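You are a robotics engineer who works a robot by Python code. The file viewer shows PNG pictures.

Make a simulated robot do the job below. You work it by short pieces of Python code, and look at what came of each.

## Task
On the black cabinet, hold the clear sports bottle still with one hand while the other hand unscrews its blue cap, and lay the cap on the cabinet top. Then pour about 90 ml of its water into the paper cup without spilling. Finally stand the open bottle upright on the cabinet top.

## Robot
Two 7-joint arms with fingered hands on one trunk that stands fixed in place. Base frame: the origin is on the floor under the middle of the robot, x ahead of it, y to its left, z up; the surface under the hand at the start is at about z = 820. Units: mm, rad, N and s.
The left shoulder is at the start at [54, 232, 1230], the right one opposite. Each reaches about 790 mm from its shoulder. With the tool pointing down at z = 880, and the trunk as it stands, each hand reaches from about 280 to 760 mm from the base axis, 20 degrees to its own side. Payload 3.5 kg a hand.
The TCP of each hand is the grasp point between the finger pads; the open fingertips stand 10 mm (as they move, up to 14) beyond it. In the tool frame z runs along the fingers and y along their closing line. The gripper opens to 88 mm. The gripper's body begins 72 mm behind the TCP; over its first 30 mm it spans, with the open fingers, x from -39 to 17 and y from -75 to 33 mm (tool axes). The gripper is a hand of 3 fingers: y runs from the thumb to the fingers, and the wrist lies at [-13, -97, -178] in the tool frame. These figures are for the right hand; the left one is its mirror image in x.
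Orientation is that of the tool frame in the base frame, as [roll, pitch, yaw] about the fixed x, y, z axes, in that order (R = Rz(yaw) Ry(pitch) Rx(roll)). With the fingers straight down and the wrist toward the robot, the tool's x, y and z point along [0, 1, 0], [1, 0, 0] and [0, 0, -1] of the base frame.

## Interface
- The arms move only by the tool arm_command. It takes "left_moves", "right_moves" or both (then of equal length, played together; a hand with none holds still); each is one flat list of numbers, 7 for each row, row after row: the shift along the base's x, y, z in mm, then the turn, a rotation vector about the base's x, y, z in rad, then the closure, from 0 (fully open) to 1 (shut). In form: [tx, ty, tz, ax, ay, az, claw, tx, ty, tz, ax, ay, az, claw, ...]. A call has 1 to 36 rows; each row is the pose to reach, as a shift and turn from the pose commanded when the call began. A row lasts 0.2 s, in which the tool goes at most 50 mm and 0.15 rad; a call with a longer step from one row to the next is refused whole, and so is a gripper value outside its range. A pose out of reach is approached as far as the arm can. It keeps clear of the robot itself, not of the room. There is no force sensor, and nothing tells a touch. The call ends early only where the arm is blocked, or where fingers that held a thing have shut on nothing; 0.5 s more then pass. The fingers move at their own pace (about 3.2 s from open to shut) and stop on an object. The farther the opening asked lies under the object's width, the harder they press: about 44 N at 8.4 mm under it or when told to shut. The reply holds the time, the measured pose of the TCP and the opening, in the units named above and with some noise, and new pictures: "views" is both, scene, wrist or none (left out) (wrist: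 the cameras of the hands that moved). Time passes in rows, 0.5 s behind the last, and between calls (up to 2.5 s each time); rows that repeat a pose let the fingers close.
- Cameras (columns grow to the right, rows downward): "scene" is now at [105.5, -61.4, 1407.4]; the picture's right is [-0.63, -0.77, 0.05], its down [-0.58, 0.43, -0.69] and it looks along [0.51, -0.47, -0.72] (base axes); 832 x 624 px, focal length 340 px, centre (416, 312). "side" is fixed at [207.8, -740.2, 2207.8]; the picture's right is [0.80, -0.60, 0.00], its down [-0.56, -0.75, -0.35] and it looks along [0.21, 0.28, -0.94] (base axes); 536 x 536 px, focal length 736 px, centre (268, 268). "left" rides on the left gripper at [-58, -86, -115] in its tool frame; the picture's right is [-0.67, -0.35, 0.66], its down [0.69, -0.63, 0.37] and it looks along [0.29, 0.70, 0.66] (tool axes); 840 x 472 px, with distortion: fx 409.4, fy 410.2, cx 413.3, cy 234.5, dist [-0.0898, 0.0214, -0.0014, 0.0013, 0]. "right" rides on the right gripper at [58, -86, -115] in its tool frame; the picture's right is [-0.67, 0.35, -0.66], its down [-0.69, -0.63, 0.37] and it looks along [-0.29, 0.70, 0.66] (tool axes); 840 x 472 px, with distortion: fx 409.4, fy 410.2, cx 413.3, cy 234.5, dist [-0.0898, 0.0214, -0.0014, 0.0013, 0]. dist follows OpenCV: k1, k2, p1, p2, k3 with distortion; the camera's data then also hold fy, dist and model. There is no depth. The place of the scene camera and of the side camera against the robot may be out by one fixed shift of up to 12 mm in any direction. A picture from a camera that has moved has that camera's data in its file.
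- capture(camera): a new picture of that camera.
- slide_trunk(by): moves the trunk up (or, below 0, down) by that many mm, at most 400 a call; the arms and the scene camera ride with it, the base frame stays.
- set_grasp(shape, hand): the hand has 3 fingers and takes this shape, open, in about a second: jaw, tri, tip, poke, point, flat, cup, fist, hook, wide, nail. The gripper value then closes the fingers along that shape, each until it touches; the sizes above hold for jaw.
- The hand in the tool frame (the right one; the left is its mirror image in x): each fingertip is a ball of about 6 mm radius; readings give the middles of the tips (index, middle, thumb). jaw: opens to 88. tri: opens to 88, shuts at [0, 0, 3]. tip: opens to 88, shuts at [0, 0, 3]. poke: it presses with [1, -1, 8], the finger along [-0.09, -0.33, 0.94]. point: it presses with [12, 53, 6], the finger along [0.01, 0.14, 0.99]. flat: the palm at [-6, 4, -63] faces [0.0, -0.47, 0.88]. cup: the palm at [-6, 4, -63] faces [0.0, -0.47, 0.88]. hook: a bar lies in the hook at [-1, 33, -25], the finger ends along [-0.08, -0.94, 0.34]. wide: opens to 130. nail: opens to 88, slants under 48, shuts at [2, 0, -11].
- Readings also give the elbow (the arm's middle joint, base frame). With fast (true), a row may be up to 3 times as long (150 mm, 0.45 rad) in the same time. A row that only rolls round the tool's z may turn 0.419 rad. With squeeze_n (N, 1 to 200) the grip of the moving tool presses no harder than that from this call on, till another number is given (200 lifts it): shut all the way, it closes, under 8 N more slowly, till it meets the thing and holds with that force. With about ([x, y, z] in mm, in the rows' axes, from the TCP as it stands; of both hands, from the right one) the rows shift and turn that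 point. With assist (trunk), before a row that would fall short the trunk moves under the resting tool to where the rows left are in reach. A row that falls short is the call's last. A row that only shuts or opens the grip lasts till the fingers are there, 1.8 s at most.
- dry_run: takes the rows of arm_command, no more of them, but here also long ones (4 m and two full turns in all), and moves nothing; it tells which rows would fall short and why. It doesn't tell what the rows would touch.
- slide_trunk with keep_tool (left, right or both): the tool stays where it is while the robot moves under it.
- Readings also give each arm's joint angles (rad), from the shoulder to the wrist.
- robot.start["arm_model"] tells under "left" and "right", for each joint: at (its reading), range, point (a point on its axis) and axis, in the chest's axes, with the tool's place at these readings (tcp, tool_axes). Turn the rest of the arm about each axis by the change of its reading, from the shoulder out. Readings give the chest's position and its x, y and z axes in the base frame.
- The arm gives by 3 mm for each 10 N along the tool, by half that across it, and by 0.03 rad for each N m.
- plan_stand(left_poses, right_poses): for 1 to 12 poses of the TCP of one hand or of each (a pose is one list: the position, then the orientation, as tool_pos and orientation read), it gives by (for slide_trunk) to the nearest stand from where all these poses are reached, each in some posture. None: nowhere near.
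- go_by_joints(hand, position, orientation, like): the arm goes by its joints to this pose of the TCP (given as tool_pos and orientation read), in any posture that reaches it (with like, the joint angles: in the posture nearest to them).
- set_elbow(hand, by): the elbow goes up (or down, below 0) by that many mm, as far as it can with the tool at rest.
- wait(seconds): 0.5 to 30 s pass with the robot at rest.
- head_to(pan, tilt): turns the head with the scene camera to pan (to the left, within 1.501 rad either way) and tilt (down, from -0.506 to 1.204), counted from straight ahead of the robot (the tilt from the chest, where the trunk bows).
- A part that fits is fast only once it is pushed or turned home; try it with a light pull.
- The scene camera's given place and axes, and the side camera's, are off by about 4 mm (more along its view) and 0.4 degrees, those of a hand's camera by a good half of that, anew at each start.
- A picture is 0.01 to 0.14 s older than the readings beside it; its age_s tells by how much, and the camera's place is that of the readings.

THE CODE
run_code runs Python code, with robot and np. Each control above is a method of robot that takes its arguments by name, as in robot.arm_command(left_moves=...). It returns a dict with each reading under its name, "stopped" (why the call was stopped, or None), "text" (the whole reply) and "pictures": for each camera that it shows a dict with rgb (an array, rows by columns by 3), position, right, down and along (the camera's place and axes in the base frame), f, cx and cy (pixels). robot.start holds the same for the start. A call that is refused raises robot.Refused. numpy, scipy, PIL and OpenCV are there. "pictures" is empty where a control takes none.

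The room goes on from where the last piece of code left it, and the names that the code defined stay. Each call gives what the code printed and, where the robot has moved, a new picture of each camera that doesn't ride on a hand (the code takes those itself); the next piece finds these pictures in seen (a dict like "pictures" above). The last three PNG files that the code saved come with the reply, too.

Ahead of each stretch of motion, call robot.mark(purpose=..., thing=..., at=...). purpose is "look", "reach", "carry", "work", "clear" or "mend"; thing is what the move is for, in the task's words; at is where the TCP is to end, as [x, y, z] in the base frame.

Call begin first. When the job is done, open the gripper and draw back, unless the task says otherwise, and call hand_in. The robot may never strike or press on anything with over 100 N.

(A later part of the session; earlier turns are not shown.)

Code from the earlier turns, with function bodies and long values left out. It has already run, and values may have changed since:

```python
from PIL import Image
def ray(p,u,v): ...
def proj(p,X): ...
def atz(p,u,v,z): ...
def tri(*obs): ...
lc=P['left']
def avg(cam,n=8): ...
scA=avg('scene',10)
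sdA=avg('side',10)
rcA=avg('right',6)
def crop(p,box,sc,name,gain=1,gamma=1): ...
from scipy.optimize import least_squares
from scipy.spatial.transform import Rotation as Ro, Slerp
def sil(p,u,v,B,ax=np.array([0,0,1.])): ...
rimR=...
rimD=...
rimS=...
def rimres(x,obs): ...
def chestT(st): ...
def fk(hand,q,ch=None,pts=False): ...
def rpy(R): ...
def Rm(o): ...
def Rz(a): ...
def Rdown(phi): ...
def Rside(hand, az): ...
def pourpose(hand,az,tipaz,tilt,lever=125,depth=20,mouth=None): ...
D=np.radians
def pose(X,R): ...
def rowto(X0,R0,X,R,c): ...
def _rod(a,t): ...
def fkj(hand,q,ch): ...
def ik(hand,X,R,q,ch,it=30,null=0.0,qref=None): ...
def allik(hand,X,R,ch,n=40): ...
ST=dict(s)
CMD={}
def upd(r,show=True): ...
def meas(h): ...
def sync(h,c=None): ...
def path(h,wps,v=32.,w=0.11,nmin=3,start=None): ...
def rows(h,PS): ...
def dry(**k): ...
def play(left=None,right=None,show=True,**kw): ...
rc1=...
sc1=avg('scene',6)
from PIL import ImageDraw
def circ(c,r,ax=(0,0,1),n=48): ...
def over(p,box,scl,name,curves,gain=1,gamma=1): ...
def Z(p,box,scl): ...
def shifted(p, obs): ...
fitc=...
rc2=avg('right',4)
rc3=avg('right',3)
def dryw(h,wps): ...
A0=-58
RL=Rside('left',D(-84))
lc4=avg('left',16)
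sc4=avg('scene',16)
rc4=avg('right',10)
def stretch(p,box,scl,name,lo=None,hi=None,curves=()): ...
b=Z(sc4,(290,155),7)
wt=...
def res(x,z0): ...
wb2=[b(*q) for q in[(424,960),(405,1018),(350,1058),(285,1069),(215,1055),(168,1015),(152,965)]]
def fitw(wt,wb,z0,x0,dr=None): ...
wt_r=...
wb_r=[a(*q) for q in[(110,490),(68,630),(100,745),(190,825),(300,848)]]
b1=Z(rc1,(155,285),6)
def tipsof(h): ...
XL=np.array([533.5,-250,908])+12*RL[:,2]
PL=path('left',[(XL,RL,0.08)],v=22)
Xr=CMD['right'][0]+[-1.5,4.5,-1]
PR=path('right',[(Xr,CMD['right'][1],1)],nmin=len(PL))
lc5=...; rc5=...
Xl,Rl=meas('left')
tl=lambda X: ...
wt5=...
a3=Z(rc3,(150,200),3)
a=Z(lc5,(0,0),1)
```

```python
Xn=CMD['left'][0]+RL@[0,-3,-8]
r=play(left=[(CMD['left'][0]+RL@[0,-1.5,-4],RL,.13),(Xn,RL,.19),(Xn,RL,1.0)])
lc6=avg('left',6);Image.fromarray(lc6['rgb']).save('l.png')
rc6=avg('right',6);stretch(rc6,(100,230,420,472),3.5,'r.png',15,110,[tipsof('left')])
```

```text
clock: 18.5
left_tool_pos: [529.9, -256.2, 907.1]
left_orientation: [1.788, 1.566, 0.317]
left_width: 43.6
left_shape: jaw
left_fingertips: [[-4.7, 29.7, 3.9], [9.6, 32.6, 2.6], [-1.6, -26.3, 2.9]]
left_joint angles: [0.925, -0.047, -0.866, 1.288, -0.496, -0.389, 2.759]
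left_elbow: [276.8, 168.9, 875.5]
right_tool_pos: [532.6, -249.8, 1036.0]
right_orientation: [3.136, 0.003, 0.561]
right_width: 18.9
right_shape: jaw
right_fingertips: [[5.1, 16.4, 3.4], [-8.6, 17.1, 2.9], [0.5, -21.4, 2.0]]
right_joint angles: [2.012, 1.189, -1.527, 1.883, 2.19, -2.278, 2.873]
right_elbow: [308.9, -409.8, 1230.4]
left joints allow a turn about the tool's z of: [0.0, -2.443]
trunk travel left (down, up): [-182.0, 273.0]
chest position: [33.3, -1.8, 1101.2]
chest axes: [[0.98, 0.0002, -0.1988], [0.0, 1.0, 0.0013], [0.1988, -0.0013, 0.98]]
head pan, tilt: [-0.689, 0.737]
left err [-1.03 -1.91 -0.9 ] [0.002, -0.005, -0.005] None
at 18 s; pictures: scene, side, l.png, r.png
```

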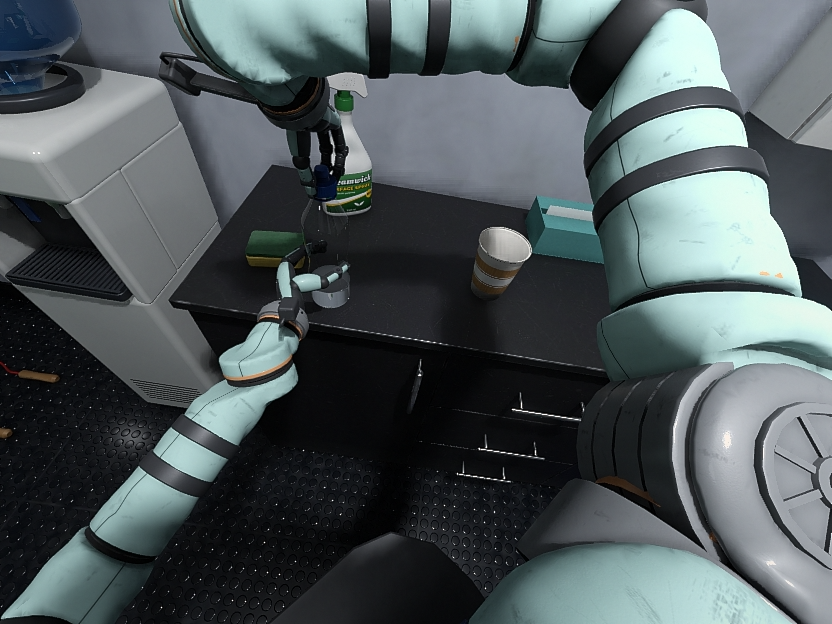

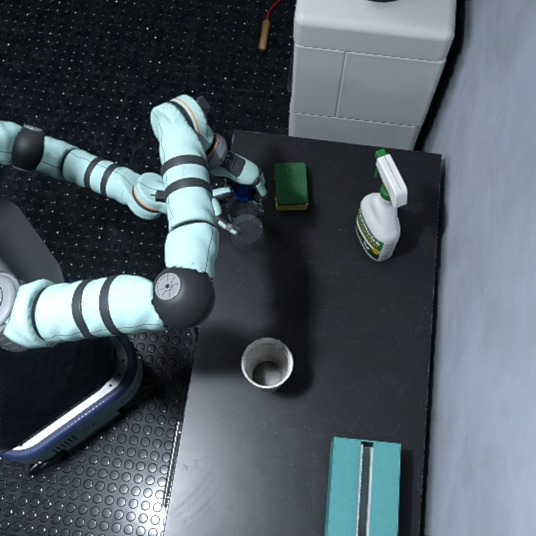

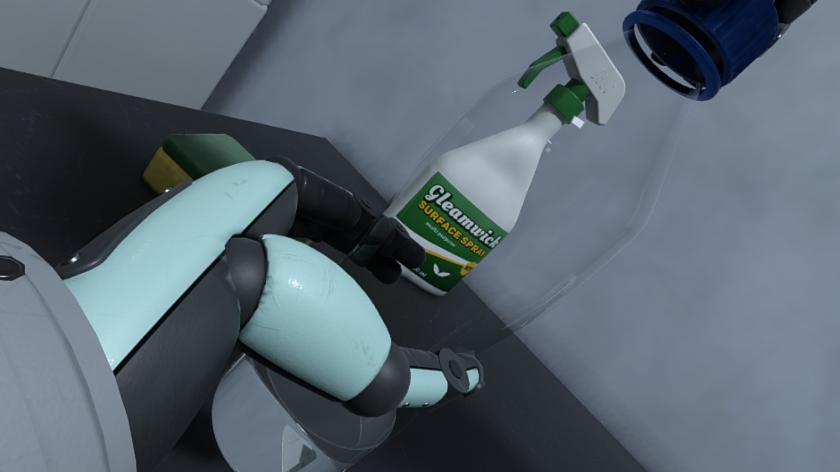

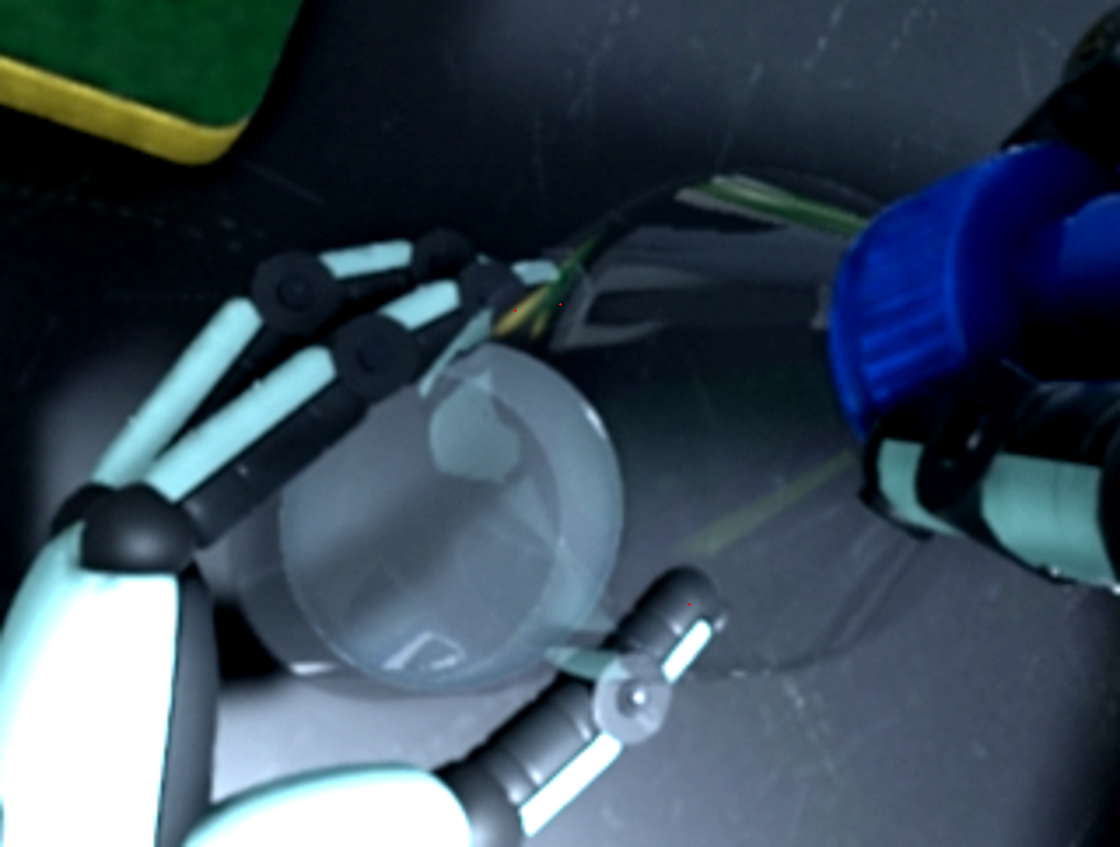

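```python
Xr,Rr_=meas('right')
RSH=Rdown(D(-45)).T@np.array([.6,1.5,-1.4])*0.6
def rcorr(p):
    q=dict(p);q['position']=p['position']+meas('right')[1]@RSH;return q
a=Z(rcorr(rc6),(100,230),3.5)
Q=np.array([atz(*a(*q),1041)[:2] for q in[(1050,143),(1090,152),(1118,172),(985,175),(955,240),(950,300),(968,365)]])
f=least_squares(lambda x:np.linalg.norm(Q-x,axis=1)-17.1,Q.mean(0)+[5,-5]);print('cap axis',f.x,f.fun,Rr_.T@(np.r_[f.x,1041]-Xr))
off=np.clip(np.r_[f.x,Xr[2]]-Xr,-3,3)*0.7
def stroke(X0,X1,a0,a1,c,w=.14):
    return path('right',[(X0+(X1-X0)*[min(1,2*t),min(1,2*t),t],Rdown(D(a0+(a1-a0)*t)),c) for t in(.5,1)],w=w)
X0=CMD['right'][0].copy();X1=X0+off+[0,0,2.5];print(X0,X1)
PR=stroke(X0,X1,A0,98,1.0);print(len(PR))
if dry(right=PR):
    robot.mark(purpose='work',thing='blue cap',at=X1.round().tolist())
    r=play(right=PR)
    lc7=avg('left',6);rc7=avg('right',3);Image.fromarray(rc7['rgb']).save('r.png')
    def pair(ps,box,scl,name,gain=1.8):
        ims=[crop(p,box,scl,name,gain) for p in ps];W=Image.new('RGB',(ims[0].width,sum(i.height for i in ims)))
        for k,i in enumerate(ims): W.paste(i,(0,k*i.height))
        W.save(name)
    pair([lc6,lc7],(600,0,840,115),4.5,'l.png')
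```

```text
cap axis [ 531.53 -247.53] [ 0.28  0.15 -0.4  -0.02 -0.2   0.09 -0.07] [ 0.28 -2.46 -5.01]
[ 533.5 -250.5 1034.4] [ 532.75 -248.91 1036.9 ]
22
DRY every row is in reach
clock: 22.0
left_tool_pos: [527.8, -257.3, 909.9]
left_orientation: [1.892, 1.55, 0.419]
left_width: 41.9
left_shape: jaw
left_fingertips: [[-4.8, 31.0, 4.3], [8.7, 34.0, 3.7], [3.7, -25.9, 2.2]]
left_joint angles: [0.929, -0.045, -0.871, 1.299, -0.492, -0.398, 2.751]
left_elbow: [278.6, 164.6, 877.7]
right_tool_pos: [534.4, -246.7, 1037.7]
right_orientation: [3.131, 0.005, 2.207]
right_width: 0.0
right_shape: jaw
right_fingertips: [[5.3, 7.7, 3.4], [-7.5, -7.2, -3.2], [5.2, 5.3, -3.5]]
right_joint angles: [1.401, 1.463, -0.85, 1.887, 2.037, -1.335, 0.548]
right_elbow: [241.3, -493.8, 1152.8]
right joints allow a turn about the tool's z of: [2.443, -1.222]
trunk travel left (down, up): [-182.0, 273.0]
chest position: [33.4, -2.1, 1101.1]
chest axes: [[0.98, 0.0004, -0.199], [-0.0001, 1.0, 0.0016], [0.199, -0.0016, 0.98]]
head pan, tilt: [-0.689, 0.737]
stopped in row 14 (right hand): the held thing left the tool; the commanded pose is now the measured one
right err [1.65 2.21 0.8 ] [0.008, -0.009, -1.074] stopped in row 14 (right hand): the held thing left the tool; the commanded pose is now the measured one
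at 22 s; pictures: scene, side, r.png, l.png
```

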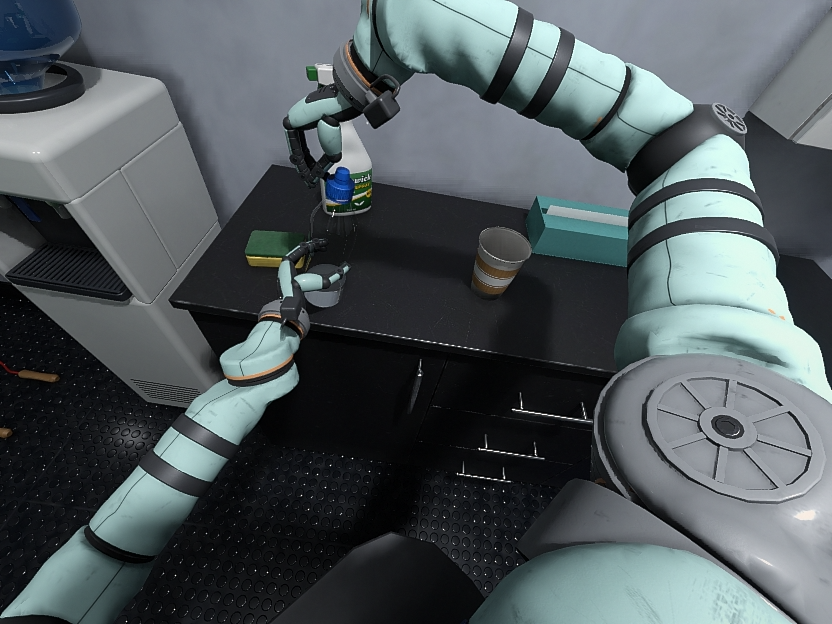

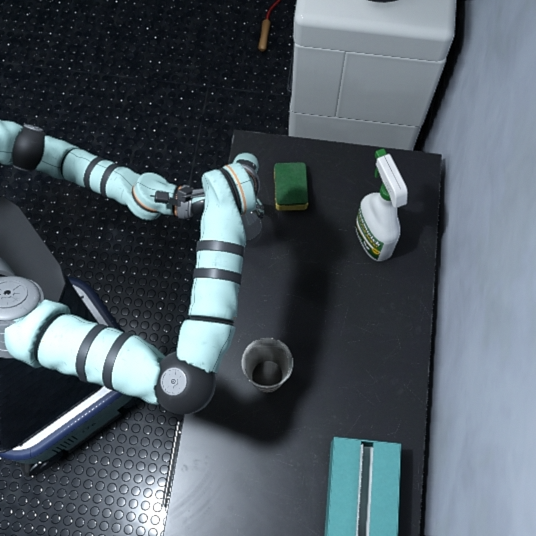

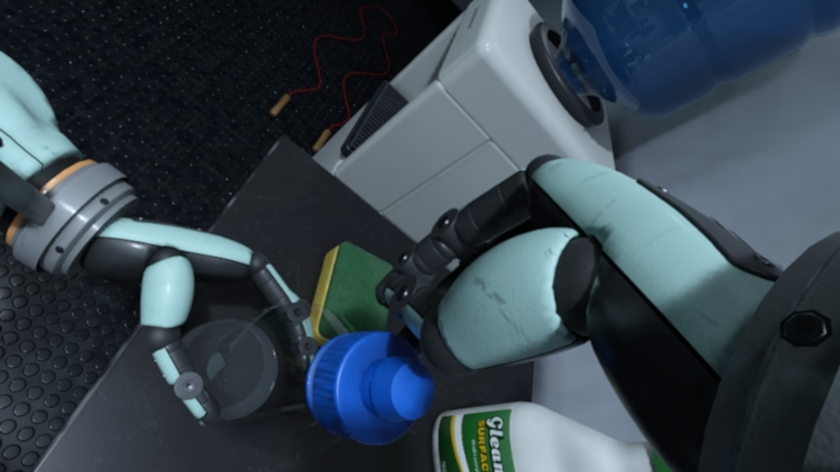

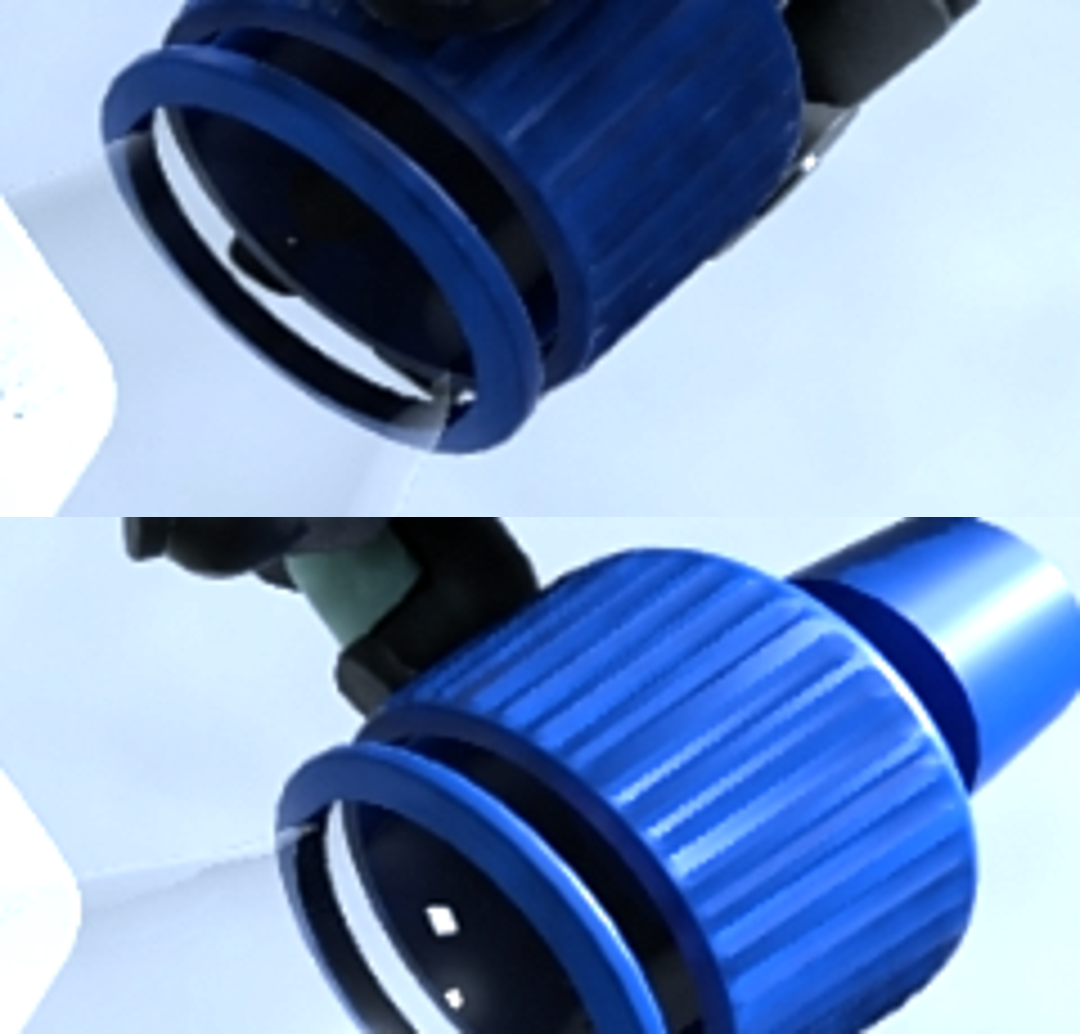

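```python
sync('right',1.0);sync('left',1.0)
lc7=avg('left',12);rc7=avg('right',10);sc7=avg('scene',10)
stretch(lc7,(180,0,840,472),1.8,'a.png',10,170,[tipsof('left'),tipsof('right')])
stretch(rc7,(120,230,480,472),3.3,'b.png',10,130,[tipsof('left'),tipsof('right')])
stretch(sc7,(270,100,380,320),5,'c.png',10,150)
```

```text
at 22 s; pictures: a.png, b.png, c.png
```

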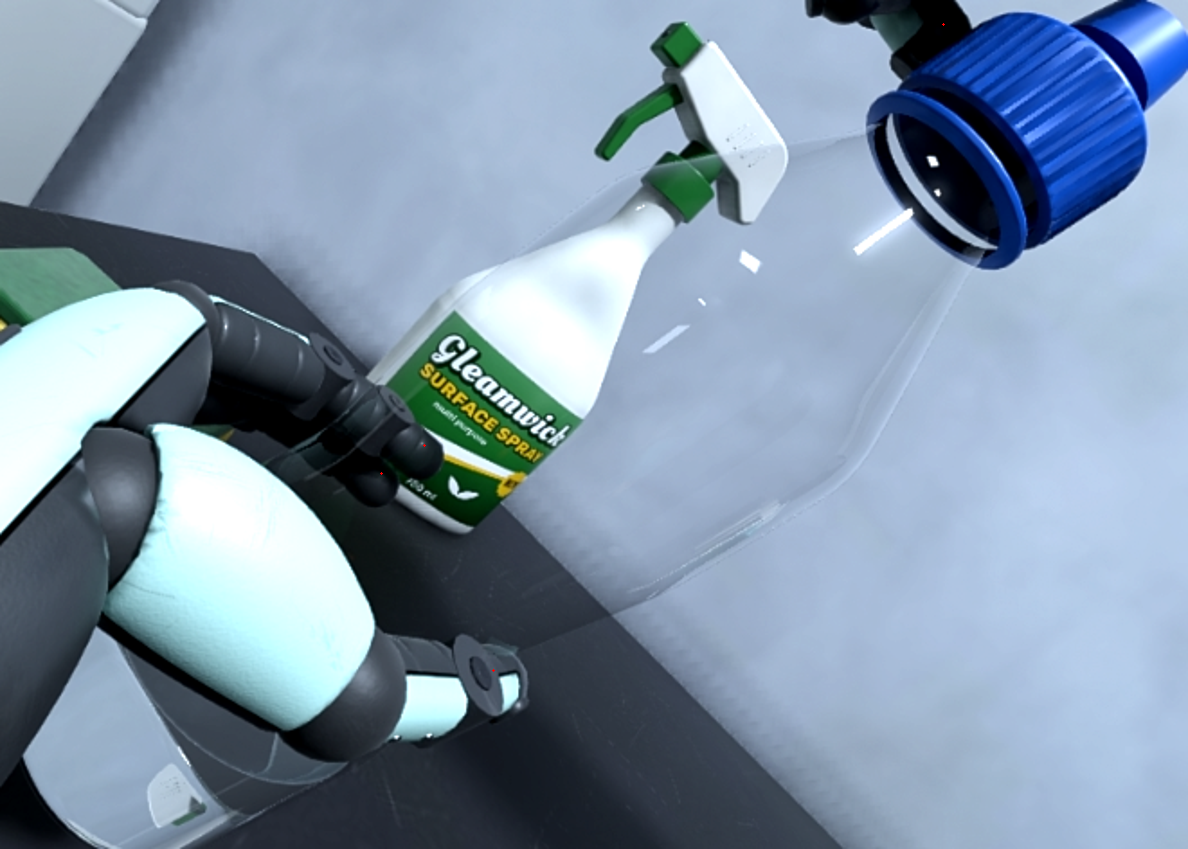

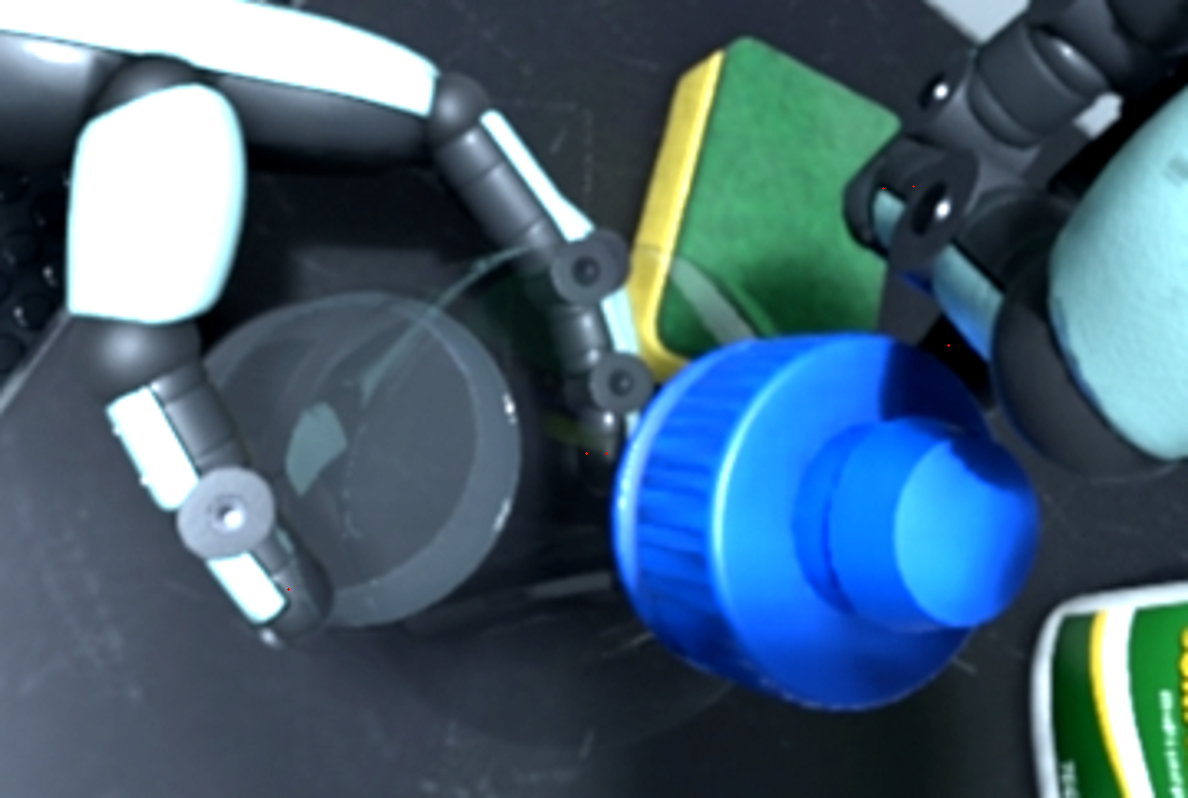

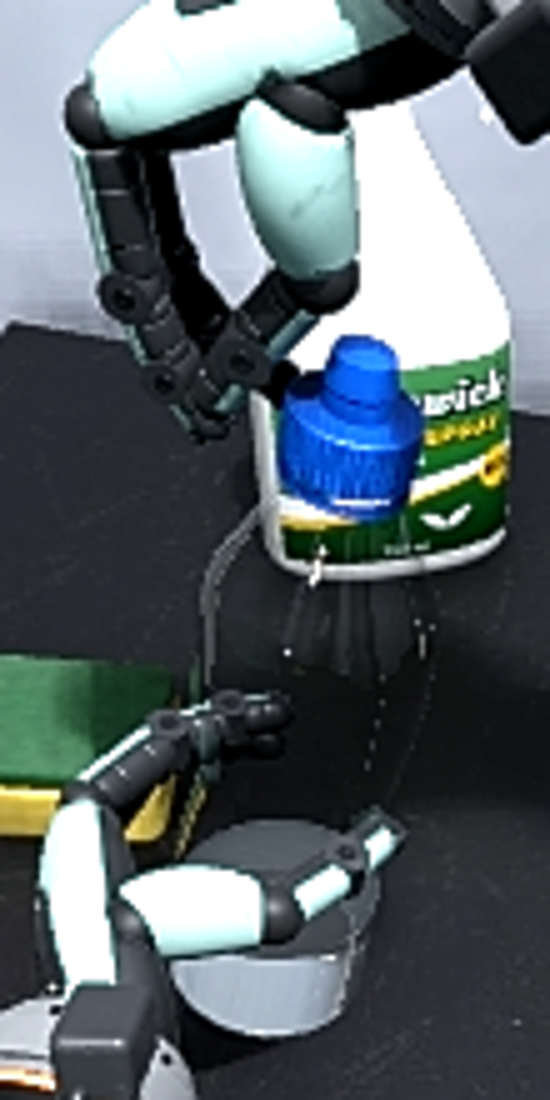

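```python
def sheet(items,name,half=14,scl=8,cols=6):
    n=len(items);W=Image.new('RGB',(cols*2*half*scl,int(np.ceil(n/cols))*2*half*scl))
    for k,(p,u,v) in enumerate(items):
        u0,v0=int(round(u))-half,int(round(v))-half
        im=np.array(Image.fromarray(p['rgb']).crop((u0,v0,u0+2*half,v0+2*half))).astype(float)
        im=Image.fromarray((np.clip(im/np.percentile(im,98),0,1)**.7*255).astype(np.uint8)).resize((2*half*scl,)*2,Image.BICUBIC);d=ImageDraw.Draw(im)
        x,y=(u+.5-u0)*scl,(v+.5-v0)*scl;d.ellipse([x-2,y-2,x+2,y+2],fill=(255,0,0));d.text((3,3),str(k),fill=(255,255,0))
        W.paste(im,((k%cols)*2*half*scl,(k//cols)*2*half*scl))
    W.save(name)
F={'BL':[(scA,289.5,237.5),(sdA,441.5,153),(lc,576,34.5),(rcA,357.5,113.5),(sc4,272,165),(lc4,369,174),(lc7,320.5,139)],
 'FL':[(scA,209.5,362),(sdA,233,129.5),(lc,545,284.5),(rcA,95,42.5),(sc4,169,300),(rc7,280,135),(lc4,48,157)],
 'boxB':[(scA,512.5,252),(sdA,401,443),(sc4,537,197),(rcA,437.5,450)],
 'trig':[(scA,326,206),(sc4,322,114.5),(rcA,373.5,115),(lc4,561,151.5),(lc7,513.5,86)],
 'spout':[(scA,314,180),(sc4,307,74),(rcA,396,77),(lc4,594,96),(lc7,550,19),(sdA,380,151)]}
items=[o for v in F.values() for o in v];sheet(items,'a.png')
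```

```text
at 22 s; pictures: a.png
```

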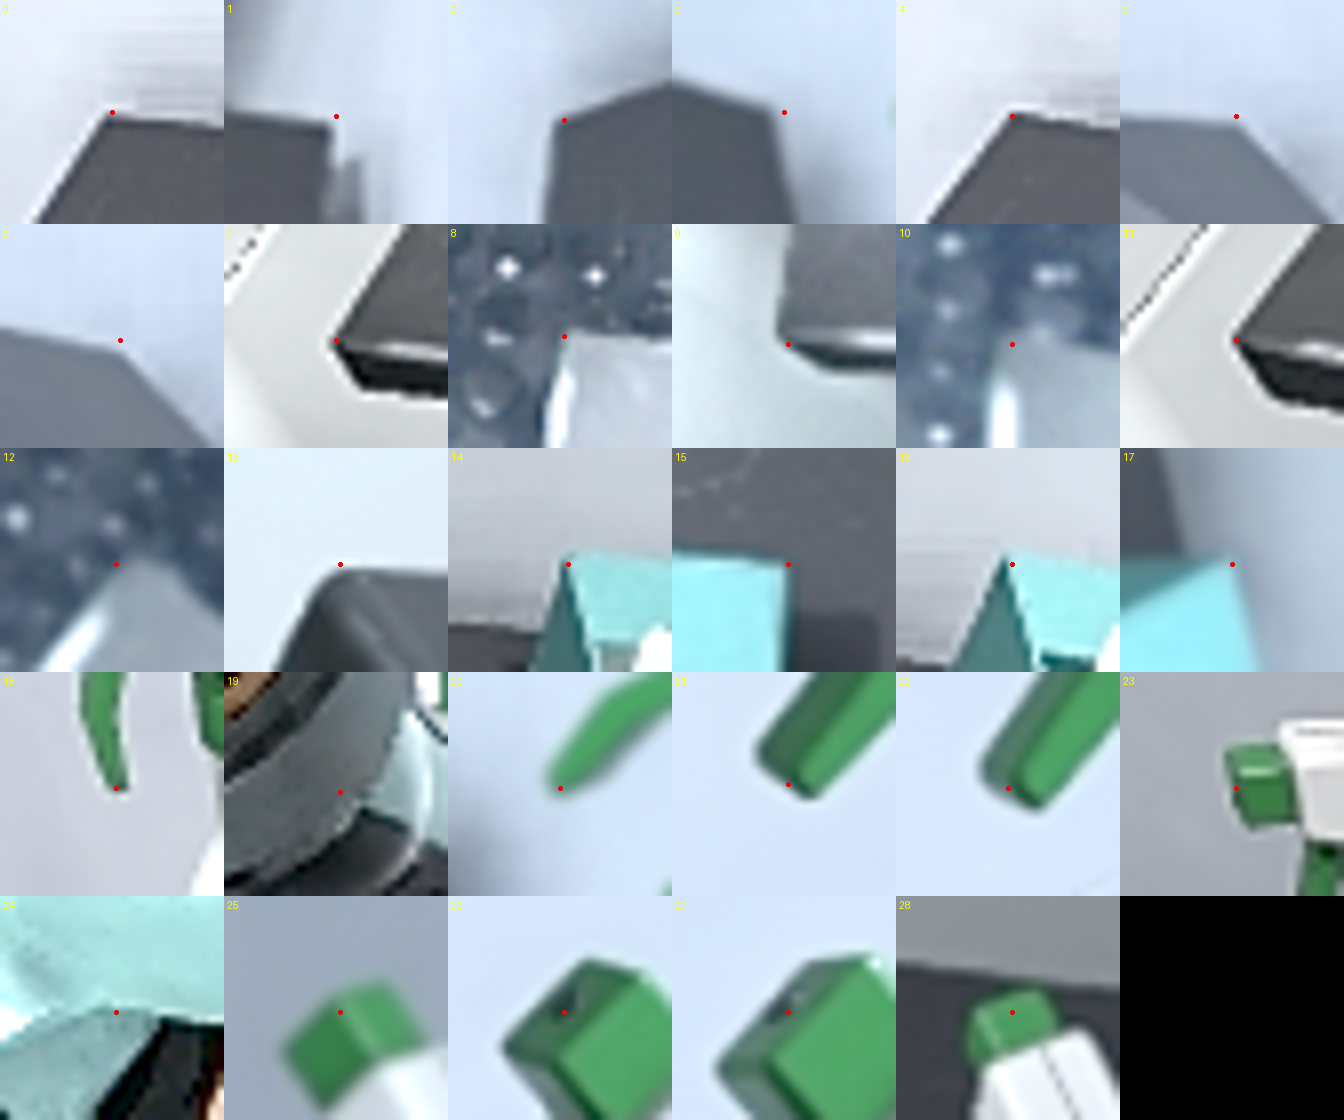

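```python
KIND={}
for k,ps in dict(scene=[scA,sc1,sc4,sc7],side=[sdA],left=[lc,lc4,lc7,lc5,lc6],right=[rcA,rc1,rc2,rc5,rc7,rc3,rc4]).items():
    for p in ps: p['kind']=k
zz=lambda p,b,s_,x,y:(p,b[0]+x/s_-.5,b[1]+y/s_-.5)
F={'BL':[(scA,288.6,237.9),(sdA,441,154.2),(lc,575.2,34.8),(rcA,355.7,113.2),(sc4,272,165),(lc4,369.2,175.3),(lc7,320.5,140.5)],
 'FL':[(scA,209.3,362),(sdA,233.3,129.3),(lc,543.6,283.7),(rcA,93.5,41.5),(sc4,169,300),(rc7,282.5,133.5),(lc4,47,157.5)],
 'boxB':[(scA,512.7,250.8),(sdA,401,442.3),(sc4,536.3,196),(rcA,437.8,449.5),zz(rc3,(150,200),3,743,661)],
 'trig':[(scA,326,206),(rcA,373.3,115.3),(lc4,560.5,151),(lc7,513.8,86.3)],
 'noz':[zz(scA,(445,185),10,369,75),zz(sdA,(230,320),6,1033,207),zz(rc1,(280,210),5,434,590),zz(sc1,(490,70),12,284,515),zz(rc2,(300,200),4,548,408)],
 'ring4':[zz(lc4,(650,130),7,368,598),zz(sc4,(290,155),7,235,260)],
 'noz7':[zz(sc7,(270,100),5,364,350),zz(rc7,(120,230),3.3,966,532)],
}
def tp(pos,ori,t): return np.array(pos)+Rm(ori)@t
K=[(zz(sc4,(235,150),6,152,620),tp([527,-164.7,918.7],[1.926,1.568,.456],[-5.3,49.3,1.1])),(zz(sc4,(235,150),6,388,882),tp([527,-164.7,918.7],[1.926,1.568,.456],[-.2,-49.7,0])),
 (zz(sc7,(270,100),5,277,710),tipsof('left')[0]),(zz(sc7,(270,100),5,272,744),tipsof('left')[1]),(zz(sc7,(270,100),5,385,828),tipsof('left')[2]),
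 (zz(lc7,(180,0),1.8,418,453),tipsof('left')[0]),(zz(lc7,(180,0),1.8,376,484),tipsof('left')[1]),((lc4,396,224),tp([527,-164.7,918.7],[1.926,1.568,.456],[-5.3,49.3,1.1])),
 (zz(rc7,(120,230),3.3,295,597),tipsof('left')[2]),
 (zz(rc5,(100,230),3.5,548,186),tp([535.3,-263.6,907.8],[1.273,1.568,-.199],[-5,42.3,3])),(zz(rc5,(100,230),3.5,752,665),tp([535.3,-263.6,907.8],[1.273,1.568,-.199],[-.6,-47.4,1.1])),
 (zz(rc1,(280,210),5,698,148),tp([551.7,-635.9,1086.5],[-3.138,-.001,.784],[5.2,40.1,1])),(zz(rc1,(280,210),5,802,250),tp([551.7,-635.9,1086.5],[-3.138,-.001,.784],[-8.6,39.9,2])),
 (zz(rc2,(300,200),4,450,210),tp([552.9,-644.8,1036.4],[3.14,.001,.784],[4.8,31.3,1.7])),
 (zz(sc1,(490,70),12,259,226),tp([551.7,-635.9,1086.5],[-3.138,-.001,.784],[5.2,40.1,1])),(zz(sc1,(490,70),12,343,438),tp([551.7,-635.9,1086.5],[-3.138,-.001,.784],[.3,-41.2,.2]))]
KN=['scene','side','left','right']
def corr(p,x=None,kind=None):
    x=CAL if x is None else x;i=KN.index(kind or p['kind']);t,w=x[6*i:6*i+3],x[6*i+3:6*i+6]/1000
    A=np.stack([p['right'],p['down'],p['along']],1);q=dict(p);q['position']=p['position']+(t if i<2 else A@t)
    A=A@Ro.from_rotvec(w).as_matrix();q['right'],q['down'],q['along']=A.T;return q
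pri=np.array([8,8,8,5,5,5]*2+[1.6,1.6,2,3,3,3]*2,float)
def bres(x):
    out=[x[:24]/pri];cc={}
    def C(p):
        if id(p) not in cc: cc[id(p)]=corr(p,x)
        return cc[id(p)]
    for j,v in enumerate(F.values()):
        for p,u,w in v: out.append((proj(C(p),x[24+3*j:27+3*j])[0]-[u,w])/(2.0 if 'dist' in p else .7))
    for (p,u,w),Xk in K: out.append((proj(C(p),Xk)[0]-[u,w])/(2.5 if 'dist' in p else 1.2))
    out.append(rimres(x[-4:],[(C(rcA),rimR)])/4);out.append(rimres(x[-4:],[(C(sdA),rimD),(C(scA),rimS)])/2)
    return np.concatenate(out)
x0=np.r_[np.zeros(24),np.concatenate([tri(*v)[0] for v in F.values()]),392,-499,932,45.5]
f=least_squares(bres,x0);CAL=f.x[:24];print(CAL.reshape(4,6),f.x[24:-4].reshape(-1,3),f.x[-4:],np.sqrt(np.mean(f.fun**2)),np.abs(f.fun).max(),sep='\n')
_avg=avg
def shot(cam,n=6):
    p=_avg(cam,n);p['kind']=cam;return corr(p)
```

```text
[[-1.09 -6.21 -7.26  3.73  1.85 -2.46]
 [-2.49 -3.99  2.76  0.24  4.6   4.82]
 [ 0.92 -2.14 -0.08 -0.36  1.11  0.16]
 [-0.62 -0.56  1.06 -1.45 -0.16 -0.05]]
[[ 981.73 -343.66  817.31]
 [ 661.94  -26.54  818.62]
 [ 496.88 -752.49  889.33]
 [ 745.4  -365.27 1019.87]
 [ 552.89 -646.33 1056.93]
 [ 533.09 -250.26 1022.12]
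 [ 513.65 -270.83 1056.14]]
[ 391.35 -501.94  931.68   45.88]
0.5333612914942187
1.9209699039568782
at 22 s; pictures: none, as the robot has not moved
```

```python
PH=np.array([0,40,52,62,70,78,85,93,103,117,127,156,161,177,193,197,218.]);PRAD=np.array([33.1,33.1,32.6,31.3,29.9,28.5,28.2,28.6,30.4,32.4,33,33.1,31.7,23.7,15.6,14.3,14.0])
rad=lambda h:np.interp(h,PH,PRAD)
def fitb(sils,pts,x0,pri=None):
    def res(x):
        ax=np.array([x[3],x[4],x[5]]);n=np.linalg.norm(ax);ax=ax/n;o=[(n-1)*100]
        for q in sils:
            r_,h=sil(*q,x[:3],ax);o.append(abs(r_)-rad(h))
        for q,h in pts:
            oo,d=ray(*q);o+=list(np.cross(x[:3]+h*ax-oo,d))
        return np.array(o)
    f=least_squares(res,x0);ax=f.x[3:]/np.linalg.norm(f.x[3:]);print('base',f.x[:3],'axis',ax.round(3).tolist(),'tilt',np.degrees(np.arccos(ax[2])).round(1),'rms',np.sqrt(np.mean(f.fun**2)).round(2));return f.x[:3],ax
a=Z(corr(lc7),(180,0),1.8);b=Z(corr(rc7),(120,230),3.3);c=Z(corr(sc7),(270,100),5)
Bs,Ax=fitb([a(*q) for q in[(760,143),(625,175),(560,222),(372,372),(965,282),(860,465),(760,535),(625,608),(300,785),(215,840)]]+[c(*q) for q in[(203,620),(182,855),(437,660),(380,890),(350,1000),(170,965)]],
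  [(a(947,180),200.5),(b(966,532),237.5),(c(364,350),237.5)],[535,-230,825,0,-.1,1])
Xl,Rl=meas('left');Xr,Rr_=meas('right')
print('waist',Bs+84*Ax,Rl.T@(Bs+84*Ax-Xl),'cap',Bs+213*Ax,Rr_.T@(Bs+213*Ax-Xr),Rl.T@Ax)
stretch(corr(lc7),(645,0,840,165),6,'a.png',0,170)
stretch(corr(lc6),(605,0,800,115),6,'b.png',0,130)
```

```text
base [ 542.89 -237.85  825.38] axis [-0.134, -0.133, 0.982] tilt 10.9 rms 0.85
waist [ 531.64 -249.05  907.87] [ 2.17  4.59 -7.83] cap [ 514.36 -266.24 1034.55] [ -3.8  -27.76   2.88] [-0.99 -0.13  0.11]
at 22 s; pictures: a.png, b.png
```

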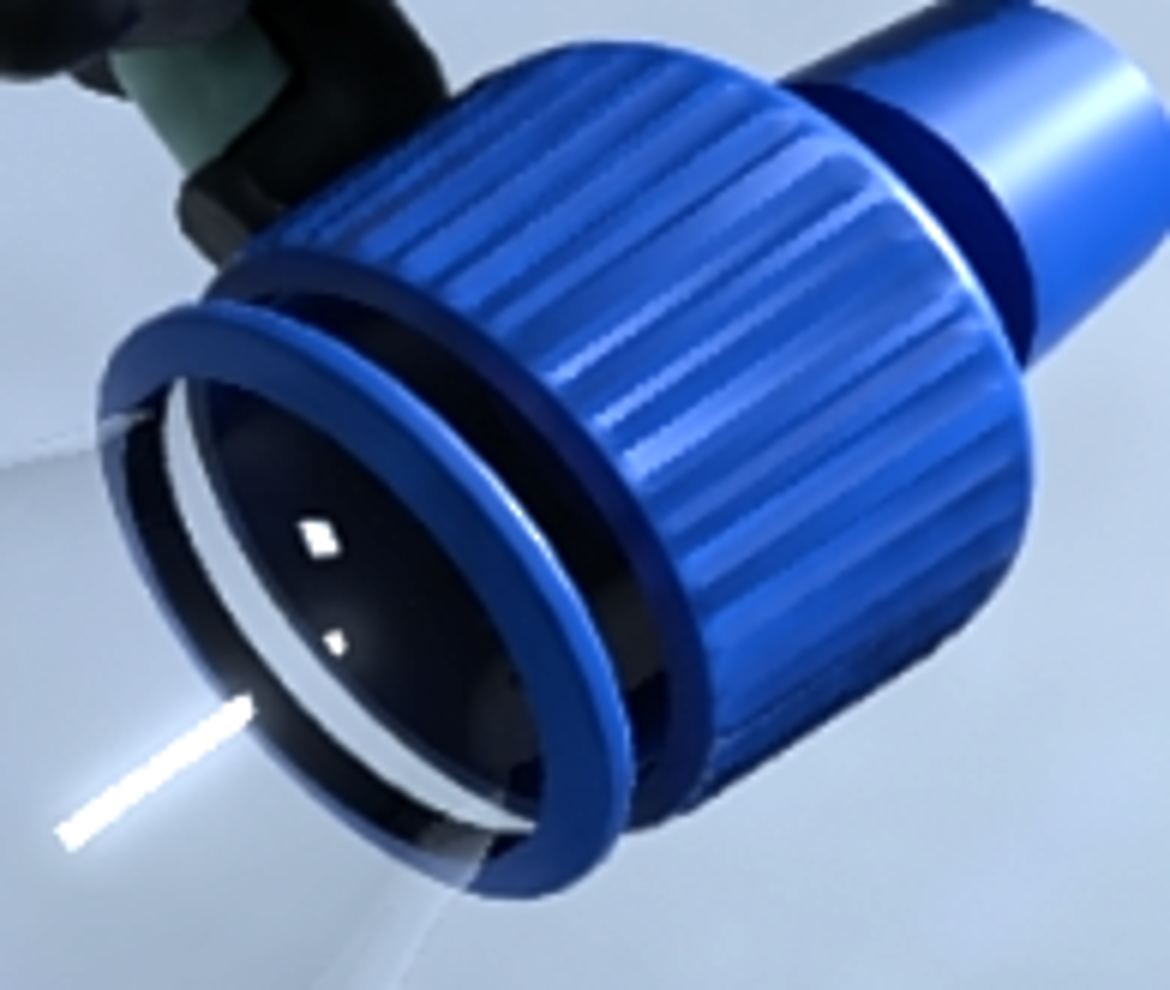

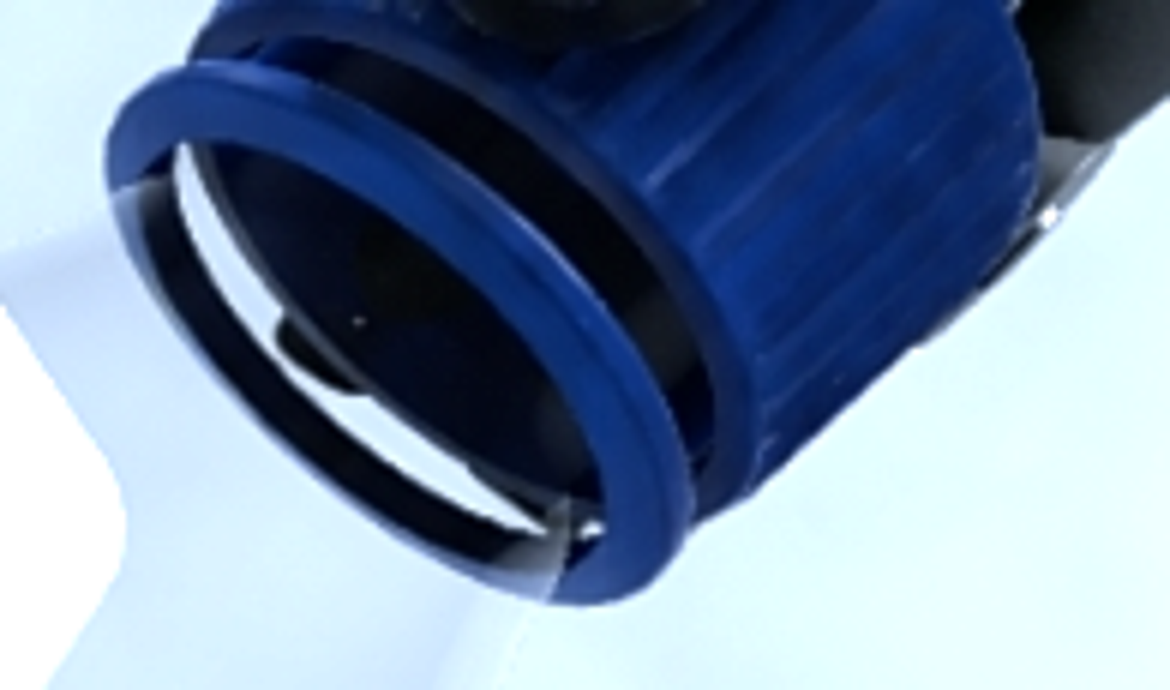

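```python
G7=dict(z=Z(corr(lc7),(645,0),6),A=[(97,410),(130,325),(200,301),(330,330),(470,450),(570,580),(633,760),(600,865),(520,899),(430,868),(300,770),(170,620),(115,510)],
 B=[(182,378),(165,440),(195,550),(270,675),(390,790),(480,832),(535,828),(541,740),(490,615),(390,490),(270,400)],C=[(187,420),(215,510),(270,610),(360,715),(450,787),(520,821)],D=[(330,292),(430,335),(520,420),(600,525),(660,640)],x0=[*(Bs+200.5*Ax),Ax[0],Ax[1]])
G6=dict(z=Z(corr(lc6),(605,0),6),A=[(105,160),(135,85),(210,60),(340,95),(480,185),(600,310),(693,490),(660,580),(580,605),(480,582),(330,490),(190,350),(125,245)],
 B=[(183,140),(173,180),(210,275),(300,385),(420,485),(520,533),(608,510),(590,440),(500,320),(380,215),(260,150)],C=[(192,170),(225,250),(275,315),(390,420),(460,465)],D=[(330,45),(440,88),(560,175),(650,270),(705,375)],x0=[532,-248,1021,0,0])
from scipy.ndimage import map_coordinates, gaussian_filter
def snap(q,rng=1.6):
    p,u,v=q;g=gaussian_filter(p['rgb'].astype(float),(.7,.7,0));gy,gx=np.gradient(g,axis=(0,1));gx=gx.sum(2);gy=gy.sum(2)
    w=(slice(max(0,int(v)-1),int(v)+3),slice(int(u)-1,int(u)+3));M=np.array([[np.sum(gx[w]**2),np.sum(gx[w]*gy[w])],[np.sum(gx[w]*gy[w]),np.sum(gy[w]**2)]]);n=np.linalg.eigh(M)[1][:,1]
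    t=np.linspace(-rng,rng,65);m=np.abs(map_coordinates(gx*n[0]+gy*n[1],[v+t*n[1],u+t*n[0]],order=3));k=t[m.argmax()]
    return p,u+k*n[0],v+k*n[1]
def rcd(rayv,c,r,ax):
    o,d=rayv;Q=circ(c,r,ax,720)-o;return np.linalg.norm(np.cross(Q,d),axis=1).min()
def inpl(rayv,c,ax):
    o,d=rayv;return np.linalg.norm(o+d*((c-o)@ax)/(d@ax)-c)
def gap(G):
    RS={k:[ray(*snap(G['z'](*q))) for q in G[k]] for k in'ABCD'}
    def res(x):
        ax=np.array([x[3],x[4],np.sqrt(1-x[3]**2-x[4]**2)])
        return np.r_[[rcd(q,x[:3],16.2,ax)-x[5] for q in RS['A']+RS['B']],[inpl(q,x[:3]+x[6]*ax,ax)-17.0 for q in RS['C']],[inpl(q,x[:3]+x[7]*ax,ax)-14.6 for q in RS['D']]]
    f=least_squares(res,[*G['x0'],1.4,4,4],loss='soft_l1',f_scale=.15,diff_step=1e-6,x_scale=[1,1,1,.02,.02,1,1,1]);print(f.x,np.sqrt(np.mean(f.fun**2)))
gap(G6);gap(G7)
```

```text
[ 533.43 -251.15 1023.59   -0.02    0.01    1.59    3.79    5.  ] 0.22841855323896415
[ 518.74 -267.61 1022.84   -0.13   -0.13    1.62    3.93    5.14] 0.14717868885771884
at 22 s; pictures: none, as the robot has not moved
```

```python
ch=chestT(ST)
def Rp(az,pitch):
    R=Rside('right',D(az));return R@Ro.from_rotvec([0,-D(pitch),0]).as_matrix()
print(Rp(0,40),Rp(126,90)-Rdown(D(36)))
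CAP=np.array([532,-249,1033.])
for pitch in(40,):
  for az in range(-20,200,25):
    R=Rp(az,pitch);print(pitch,az,'wrist',(CAP+R@[-13,-97,-178]).round())
    for o in allik('right',CAP,R,ch,24):
        if o[1][1]<-280: print('    ',o[0],o[1].round())
```

```text
[[ 0.64  0.    0.77]
 [ 0.   -1.    0.  ]
 [ 0.77  0.   -0.64]] [[ 0.  0. -0.]
 [ 0.  0.  0.]
 [ 0. -0. -0.]]
40 -20 wrist [ 429. -108. 1137.]
     [ 2.4   0.89 -2.15  2.02 -2.48  2.15 -0.28] [ 320. -318. 1301.]
40 5 wrist [ 379. -165. 1137.]
     [ 2.46  1.12 -2.23  2.28 -2.68  1.83 -0.31] [ 282. -377. 1306.]
40 30 wrist [ 358. -237. 1137.]
     [ 0.83  0.95 -0.23  2.37  1.31 -2.36  2.99] [ 264. -450.  975.]
     [ 2.15  1.53 -1.91  2.41  1.14 -1.53 -2.91] [ 230. -475. 1235.]
     [ 0.78  0.68 -0.08  2.37  2.35  2.54 -2.34] [ 273. -396.  919.]
40 55 wrist [ 370. -312. 1137.]
     [ 0.74  0.38  0.34  2.29  1.35 -2.32  2.01] [ 267. -331.  873.]
     [ 0.65  0.76  0.16  2.29  1.35 -1.95  2.13] [ 235. -428.  915.]
     [ 1.93  1.76 -1.74  2.33  0.96 -0.84  2.64] [ 172. -511. 1206.]
     [ 0.74  0.37  0.34  2.29  2.78  2.33 -2.85] [ 267. -329.  873.]
     [ 0.65  1.36 -0.16  2.29 -2.64  1.35 -1.58] [ 191. -519. 1052.]
     [ 2.12  1.75 -1.96  2.33 -2.65  0.81 -0.89] [ 172. -508. 1215.]
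40 80 wrist [ 411. -375. 1137.]
     [ 0.77  0.46  0.46  2.05  1.76 -2.23  1.64] [ 272. -355.  890.]
     [ 0.63  0.86  0.23  2.04  1.72 -1.67  1.55] [ 225. -452.  935.]
     [ 0.57  1.21  0.03  2.04  1.72 -1.22  1.49] [ 192. -508. 1009.]
     [ 2.    1.78 -1.88  2.08  1.88 -0.33  1.18] [ 165. -512. 1206.]
     [ 0.6   0.98  0.16  2.04 -2.3   1.51 -2.49] [ 212. -476.  958.]
     [ 0.65  1.56 -0.28  2.05 -1.78  0.78 -2.15] [ 170. -529. 1103.]
     [ 1.91  1.79 -1.79  2.09 -1.44  0.35 -2.12] [ 165. -514. 1203.]
     [ 2.3   1.76 -2.22  2.07 -1.34  0.27 -2.17] [ 166. -507. 1221.]
     [-0.29  2.33  0.24  1.98  0.54  0.18  2.52] [ 170. -459. 1278.]
40 105 wrist [ 476. -414. 1137.]
     [ 0.85  0.6   0.4   1.72  2.16 -2.25  1.33] [ 288. -383.  925.]
     [ 0.75  1.12 -0.04  1.71  2.25 -1.47  0.94] [ 231. -488. 1005.]
     [ 2.4   1.53 -2.49  1.73 -2.81 -0.75 -0.31] [ 215. -474. 1253.]
     [ 1.79  1.65 -1.69  1.75 -0.55  0.78  2.83] [ 205. -503. 1195.]
     [ 2.13  1.61 -2.12  1.74 -0.34  0.75  2.67] [ 208. -492. 1222.]
     [-0.7   2.36  0.58  1.59  0.08  0.84  2.38] [ 210. -455. 1250.]
40 130 wrist [ 551. -422. 1137.]
     [ 1.    0.8   0.1   1.33  2.59 -2.28  0.98] [ 308. -412.  986.]
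     [ 1.04  1.09 -0.31  1.33  2.72 -1.85  0.63] [ 283. -462. 1039.]
     [ 2.12  1.33 -2.24  1.35 -2.62 -1.4  -0.28] [ 276. -446. 1230.]
     [ 1.11  1.2  -0.52  1.34 -1.37  1.71  2.59] [ 276. -474. 1068.]
     [ 1.4   1.37 -1.1   1.35 -0.93  1.5   2.46] [ 267. -482. 1132.]
     [ 1.95  1.39 -1.96  1.35 -0.45  1.39  2.19] [ 271. -460. 1207.]
40 155 wrist [ 622. -398. 1137.]
     [ 1.91  1.07 -2.01  0.9  -2.42 -2.1  -0.09] [ 338. -396. 1189.]
     [ 1.41  1.01 -0.8   0.89 -1.64  2.36  1.85] [ 338. -413. 1094.]
     [ 1.68  1.1  -1.48  0.9  -1.07  2.14  1.78] [ 334. -414. 1150.]
     [ 1.88  1.08 -1.93  0.9  -0.77  2.1   1.65] [ 337. -400. 1183.]
40 180 wrist [ 677. -346. 1137.]
at 22 s; pictures: none, as the robot has not moved
```

```python
Xr,Rr_=meas('right')
R1=Rp(44,45)
wr=[(Xr+Rr_[:,1]*14+[0,0,14],Rr_,0.84),(Xr+Rr_[:,1]*12+[0,0,44],Rp(116,85),0.78),(CAP+[0,0,3]-58*R1[:,2],R1,0.33)]
PR=path('right',wr,v=14,w=.12);print(len(PR))
test=[(CAP+[0,0,3],Rp(a,45),.4) for a in range(44,160,10)]
print(dryw('right',PR+test))
if dry(right=PR):
    robot.mark(purpose='mend',thing='blue cap',at=[532,-249,1036])
    r=play(right=PR)
    lc8=shot('left',8);rc8=shot('right',8);sc8=shot('scene',8)
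    stretch(lc8,(180,0,840,472),1.8,'a.png',10,170,[tipsof('left'),tipsof('right')])
    stretch(rc8,(0,100,660,472),1.8,'b.png',10,150,[tipsof('left'),tipsof('right')])
    stretch(sc8,(270,100,380,320),5,'c.png',10,150)
```

```text
19
right hand would fall short: row 31 (row 31: joint 5 at its end (1 is at the shoulder); short by 2.0 mm and 0.122 rad; another posture of the arm reaches the last pose; with assist the robot looks for a place from which the rows are in reach)
DRY every row is in reach
clock: 26.2
left_tool_pos: [529.6, -257.4, 910.3]
left_orientation: [1.854, 1.559, 0.382]
left_width: 42.0
left_shape: jaw
left_fingertips: [[-2.5, 31.3, 4.1], [9.1, 32.6, 3.1], [-0.9, -25.3, 2.4]]
left_joint angles: [0.927, -0.047, -0.867, 1.293, -0.49, -0.393, 2.752]
left_elbow: [277.3, 167.9, 879.8]
right_tool_pos: [501.8, -277.8, 1076.4]
right_orientation: [-3.128, -0.789, 0.759]
right_width: 58.6
right_shape: jaw
right_fingertips: [[4.2, 35.1, 3.7], [-9.7, 35.1, 3.5], [0.4, -36.4, 3.1]]
right_joint angles: [1.354, 1.827, -0.878, 2.395, 1.4, -1.281, 2.646]
right_elbow: [145.5, -518.9, 1194.9]
right joints allow a turn about the tool's z of: [0.349, -0.873]
trunk travel left (down, up): [-182.0, 273.0]
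chest position: [31.9, -2.0, 1101.0]
chest axes: [[0.98, 0.0004, -0.1988], [0.0, 1.0, 0.0019], [0.1988, -0.0018, 0.98]]
head pan, tilt: [-0.689, 0.737]
right err [-0.7  -0.31 -0.61] [0.009, 0.004, 0.001] None
at 26 s; pictures: scene, side, a.png, b.png, c.png
```

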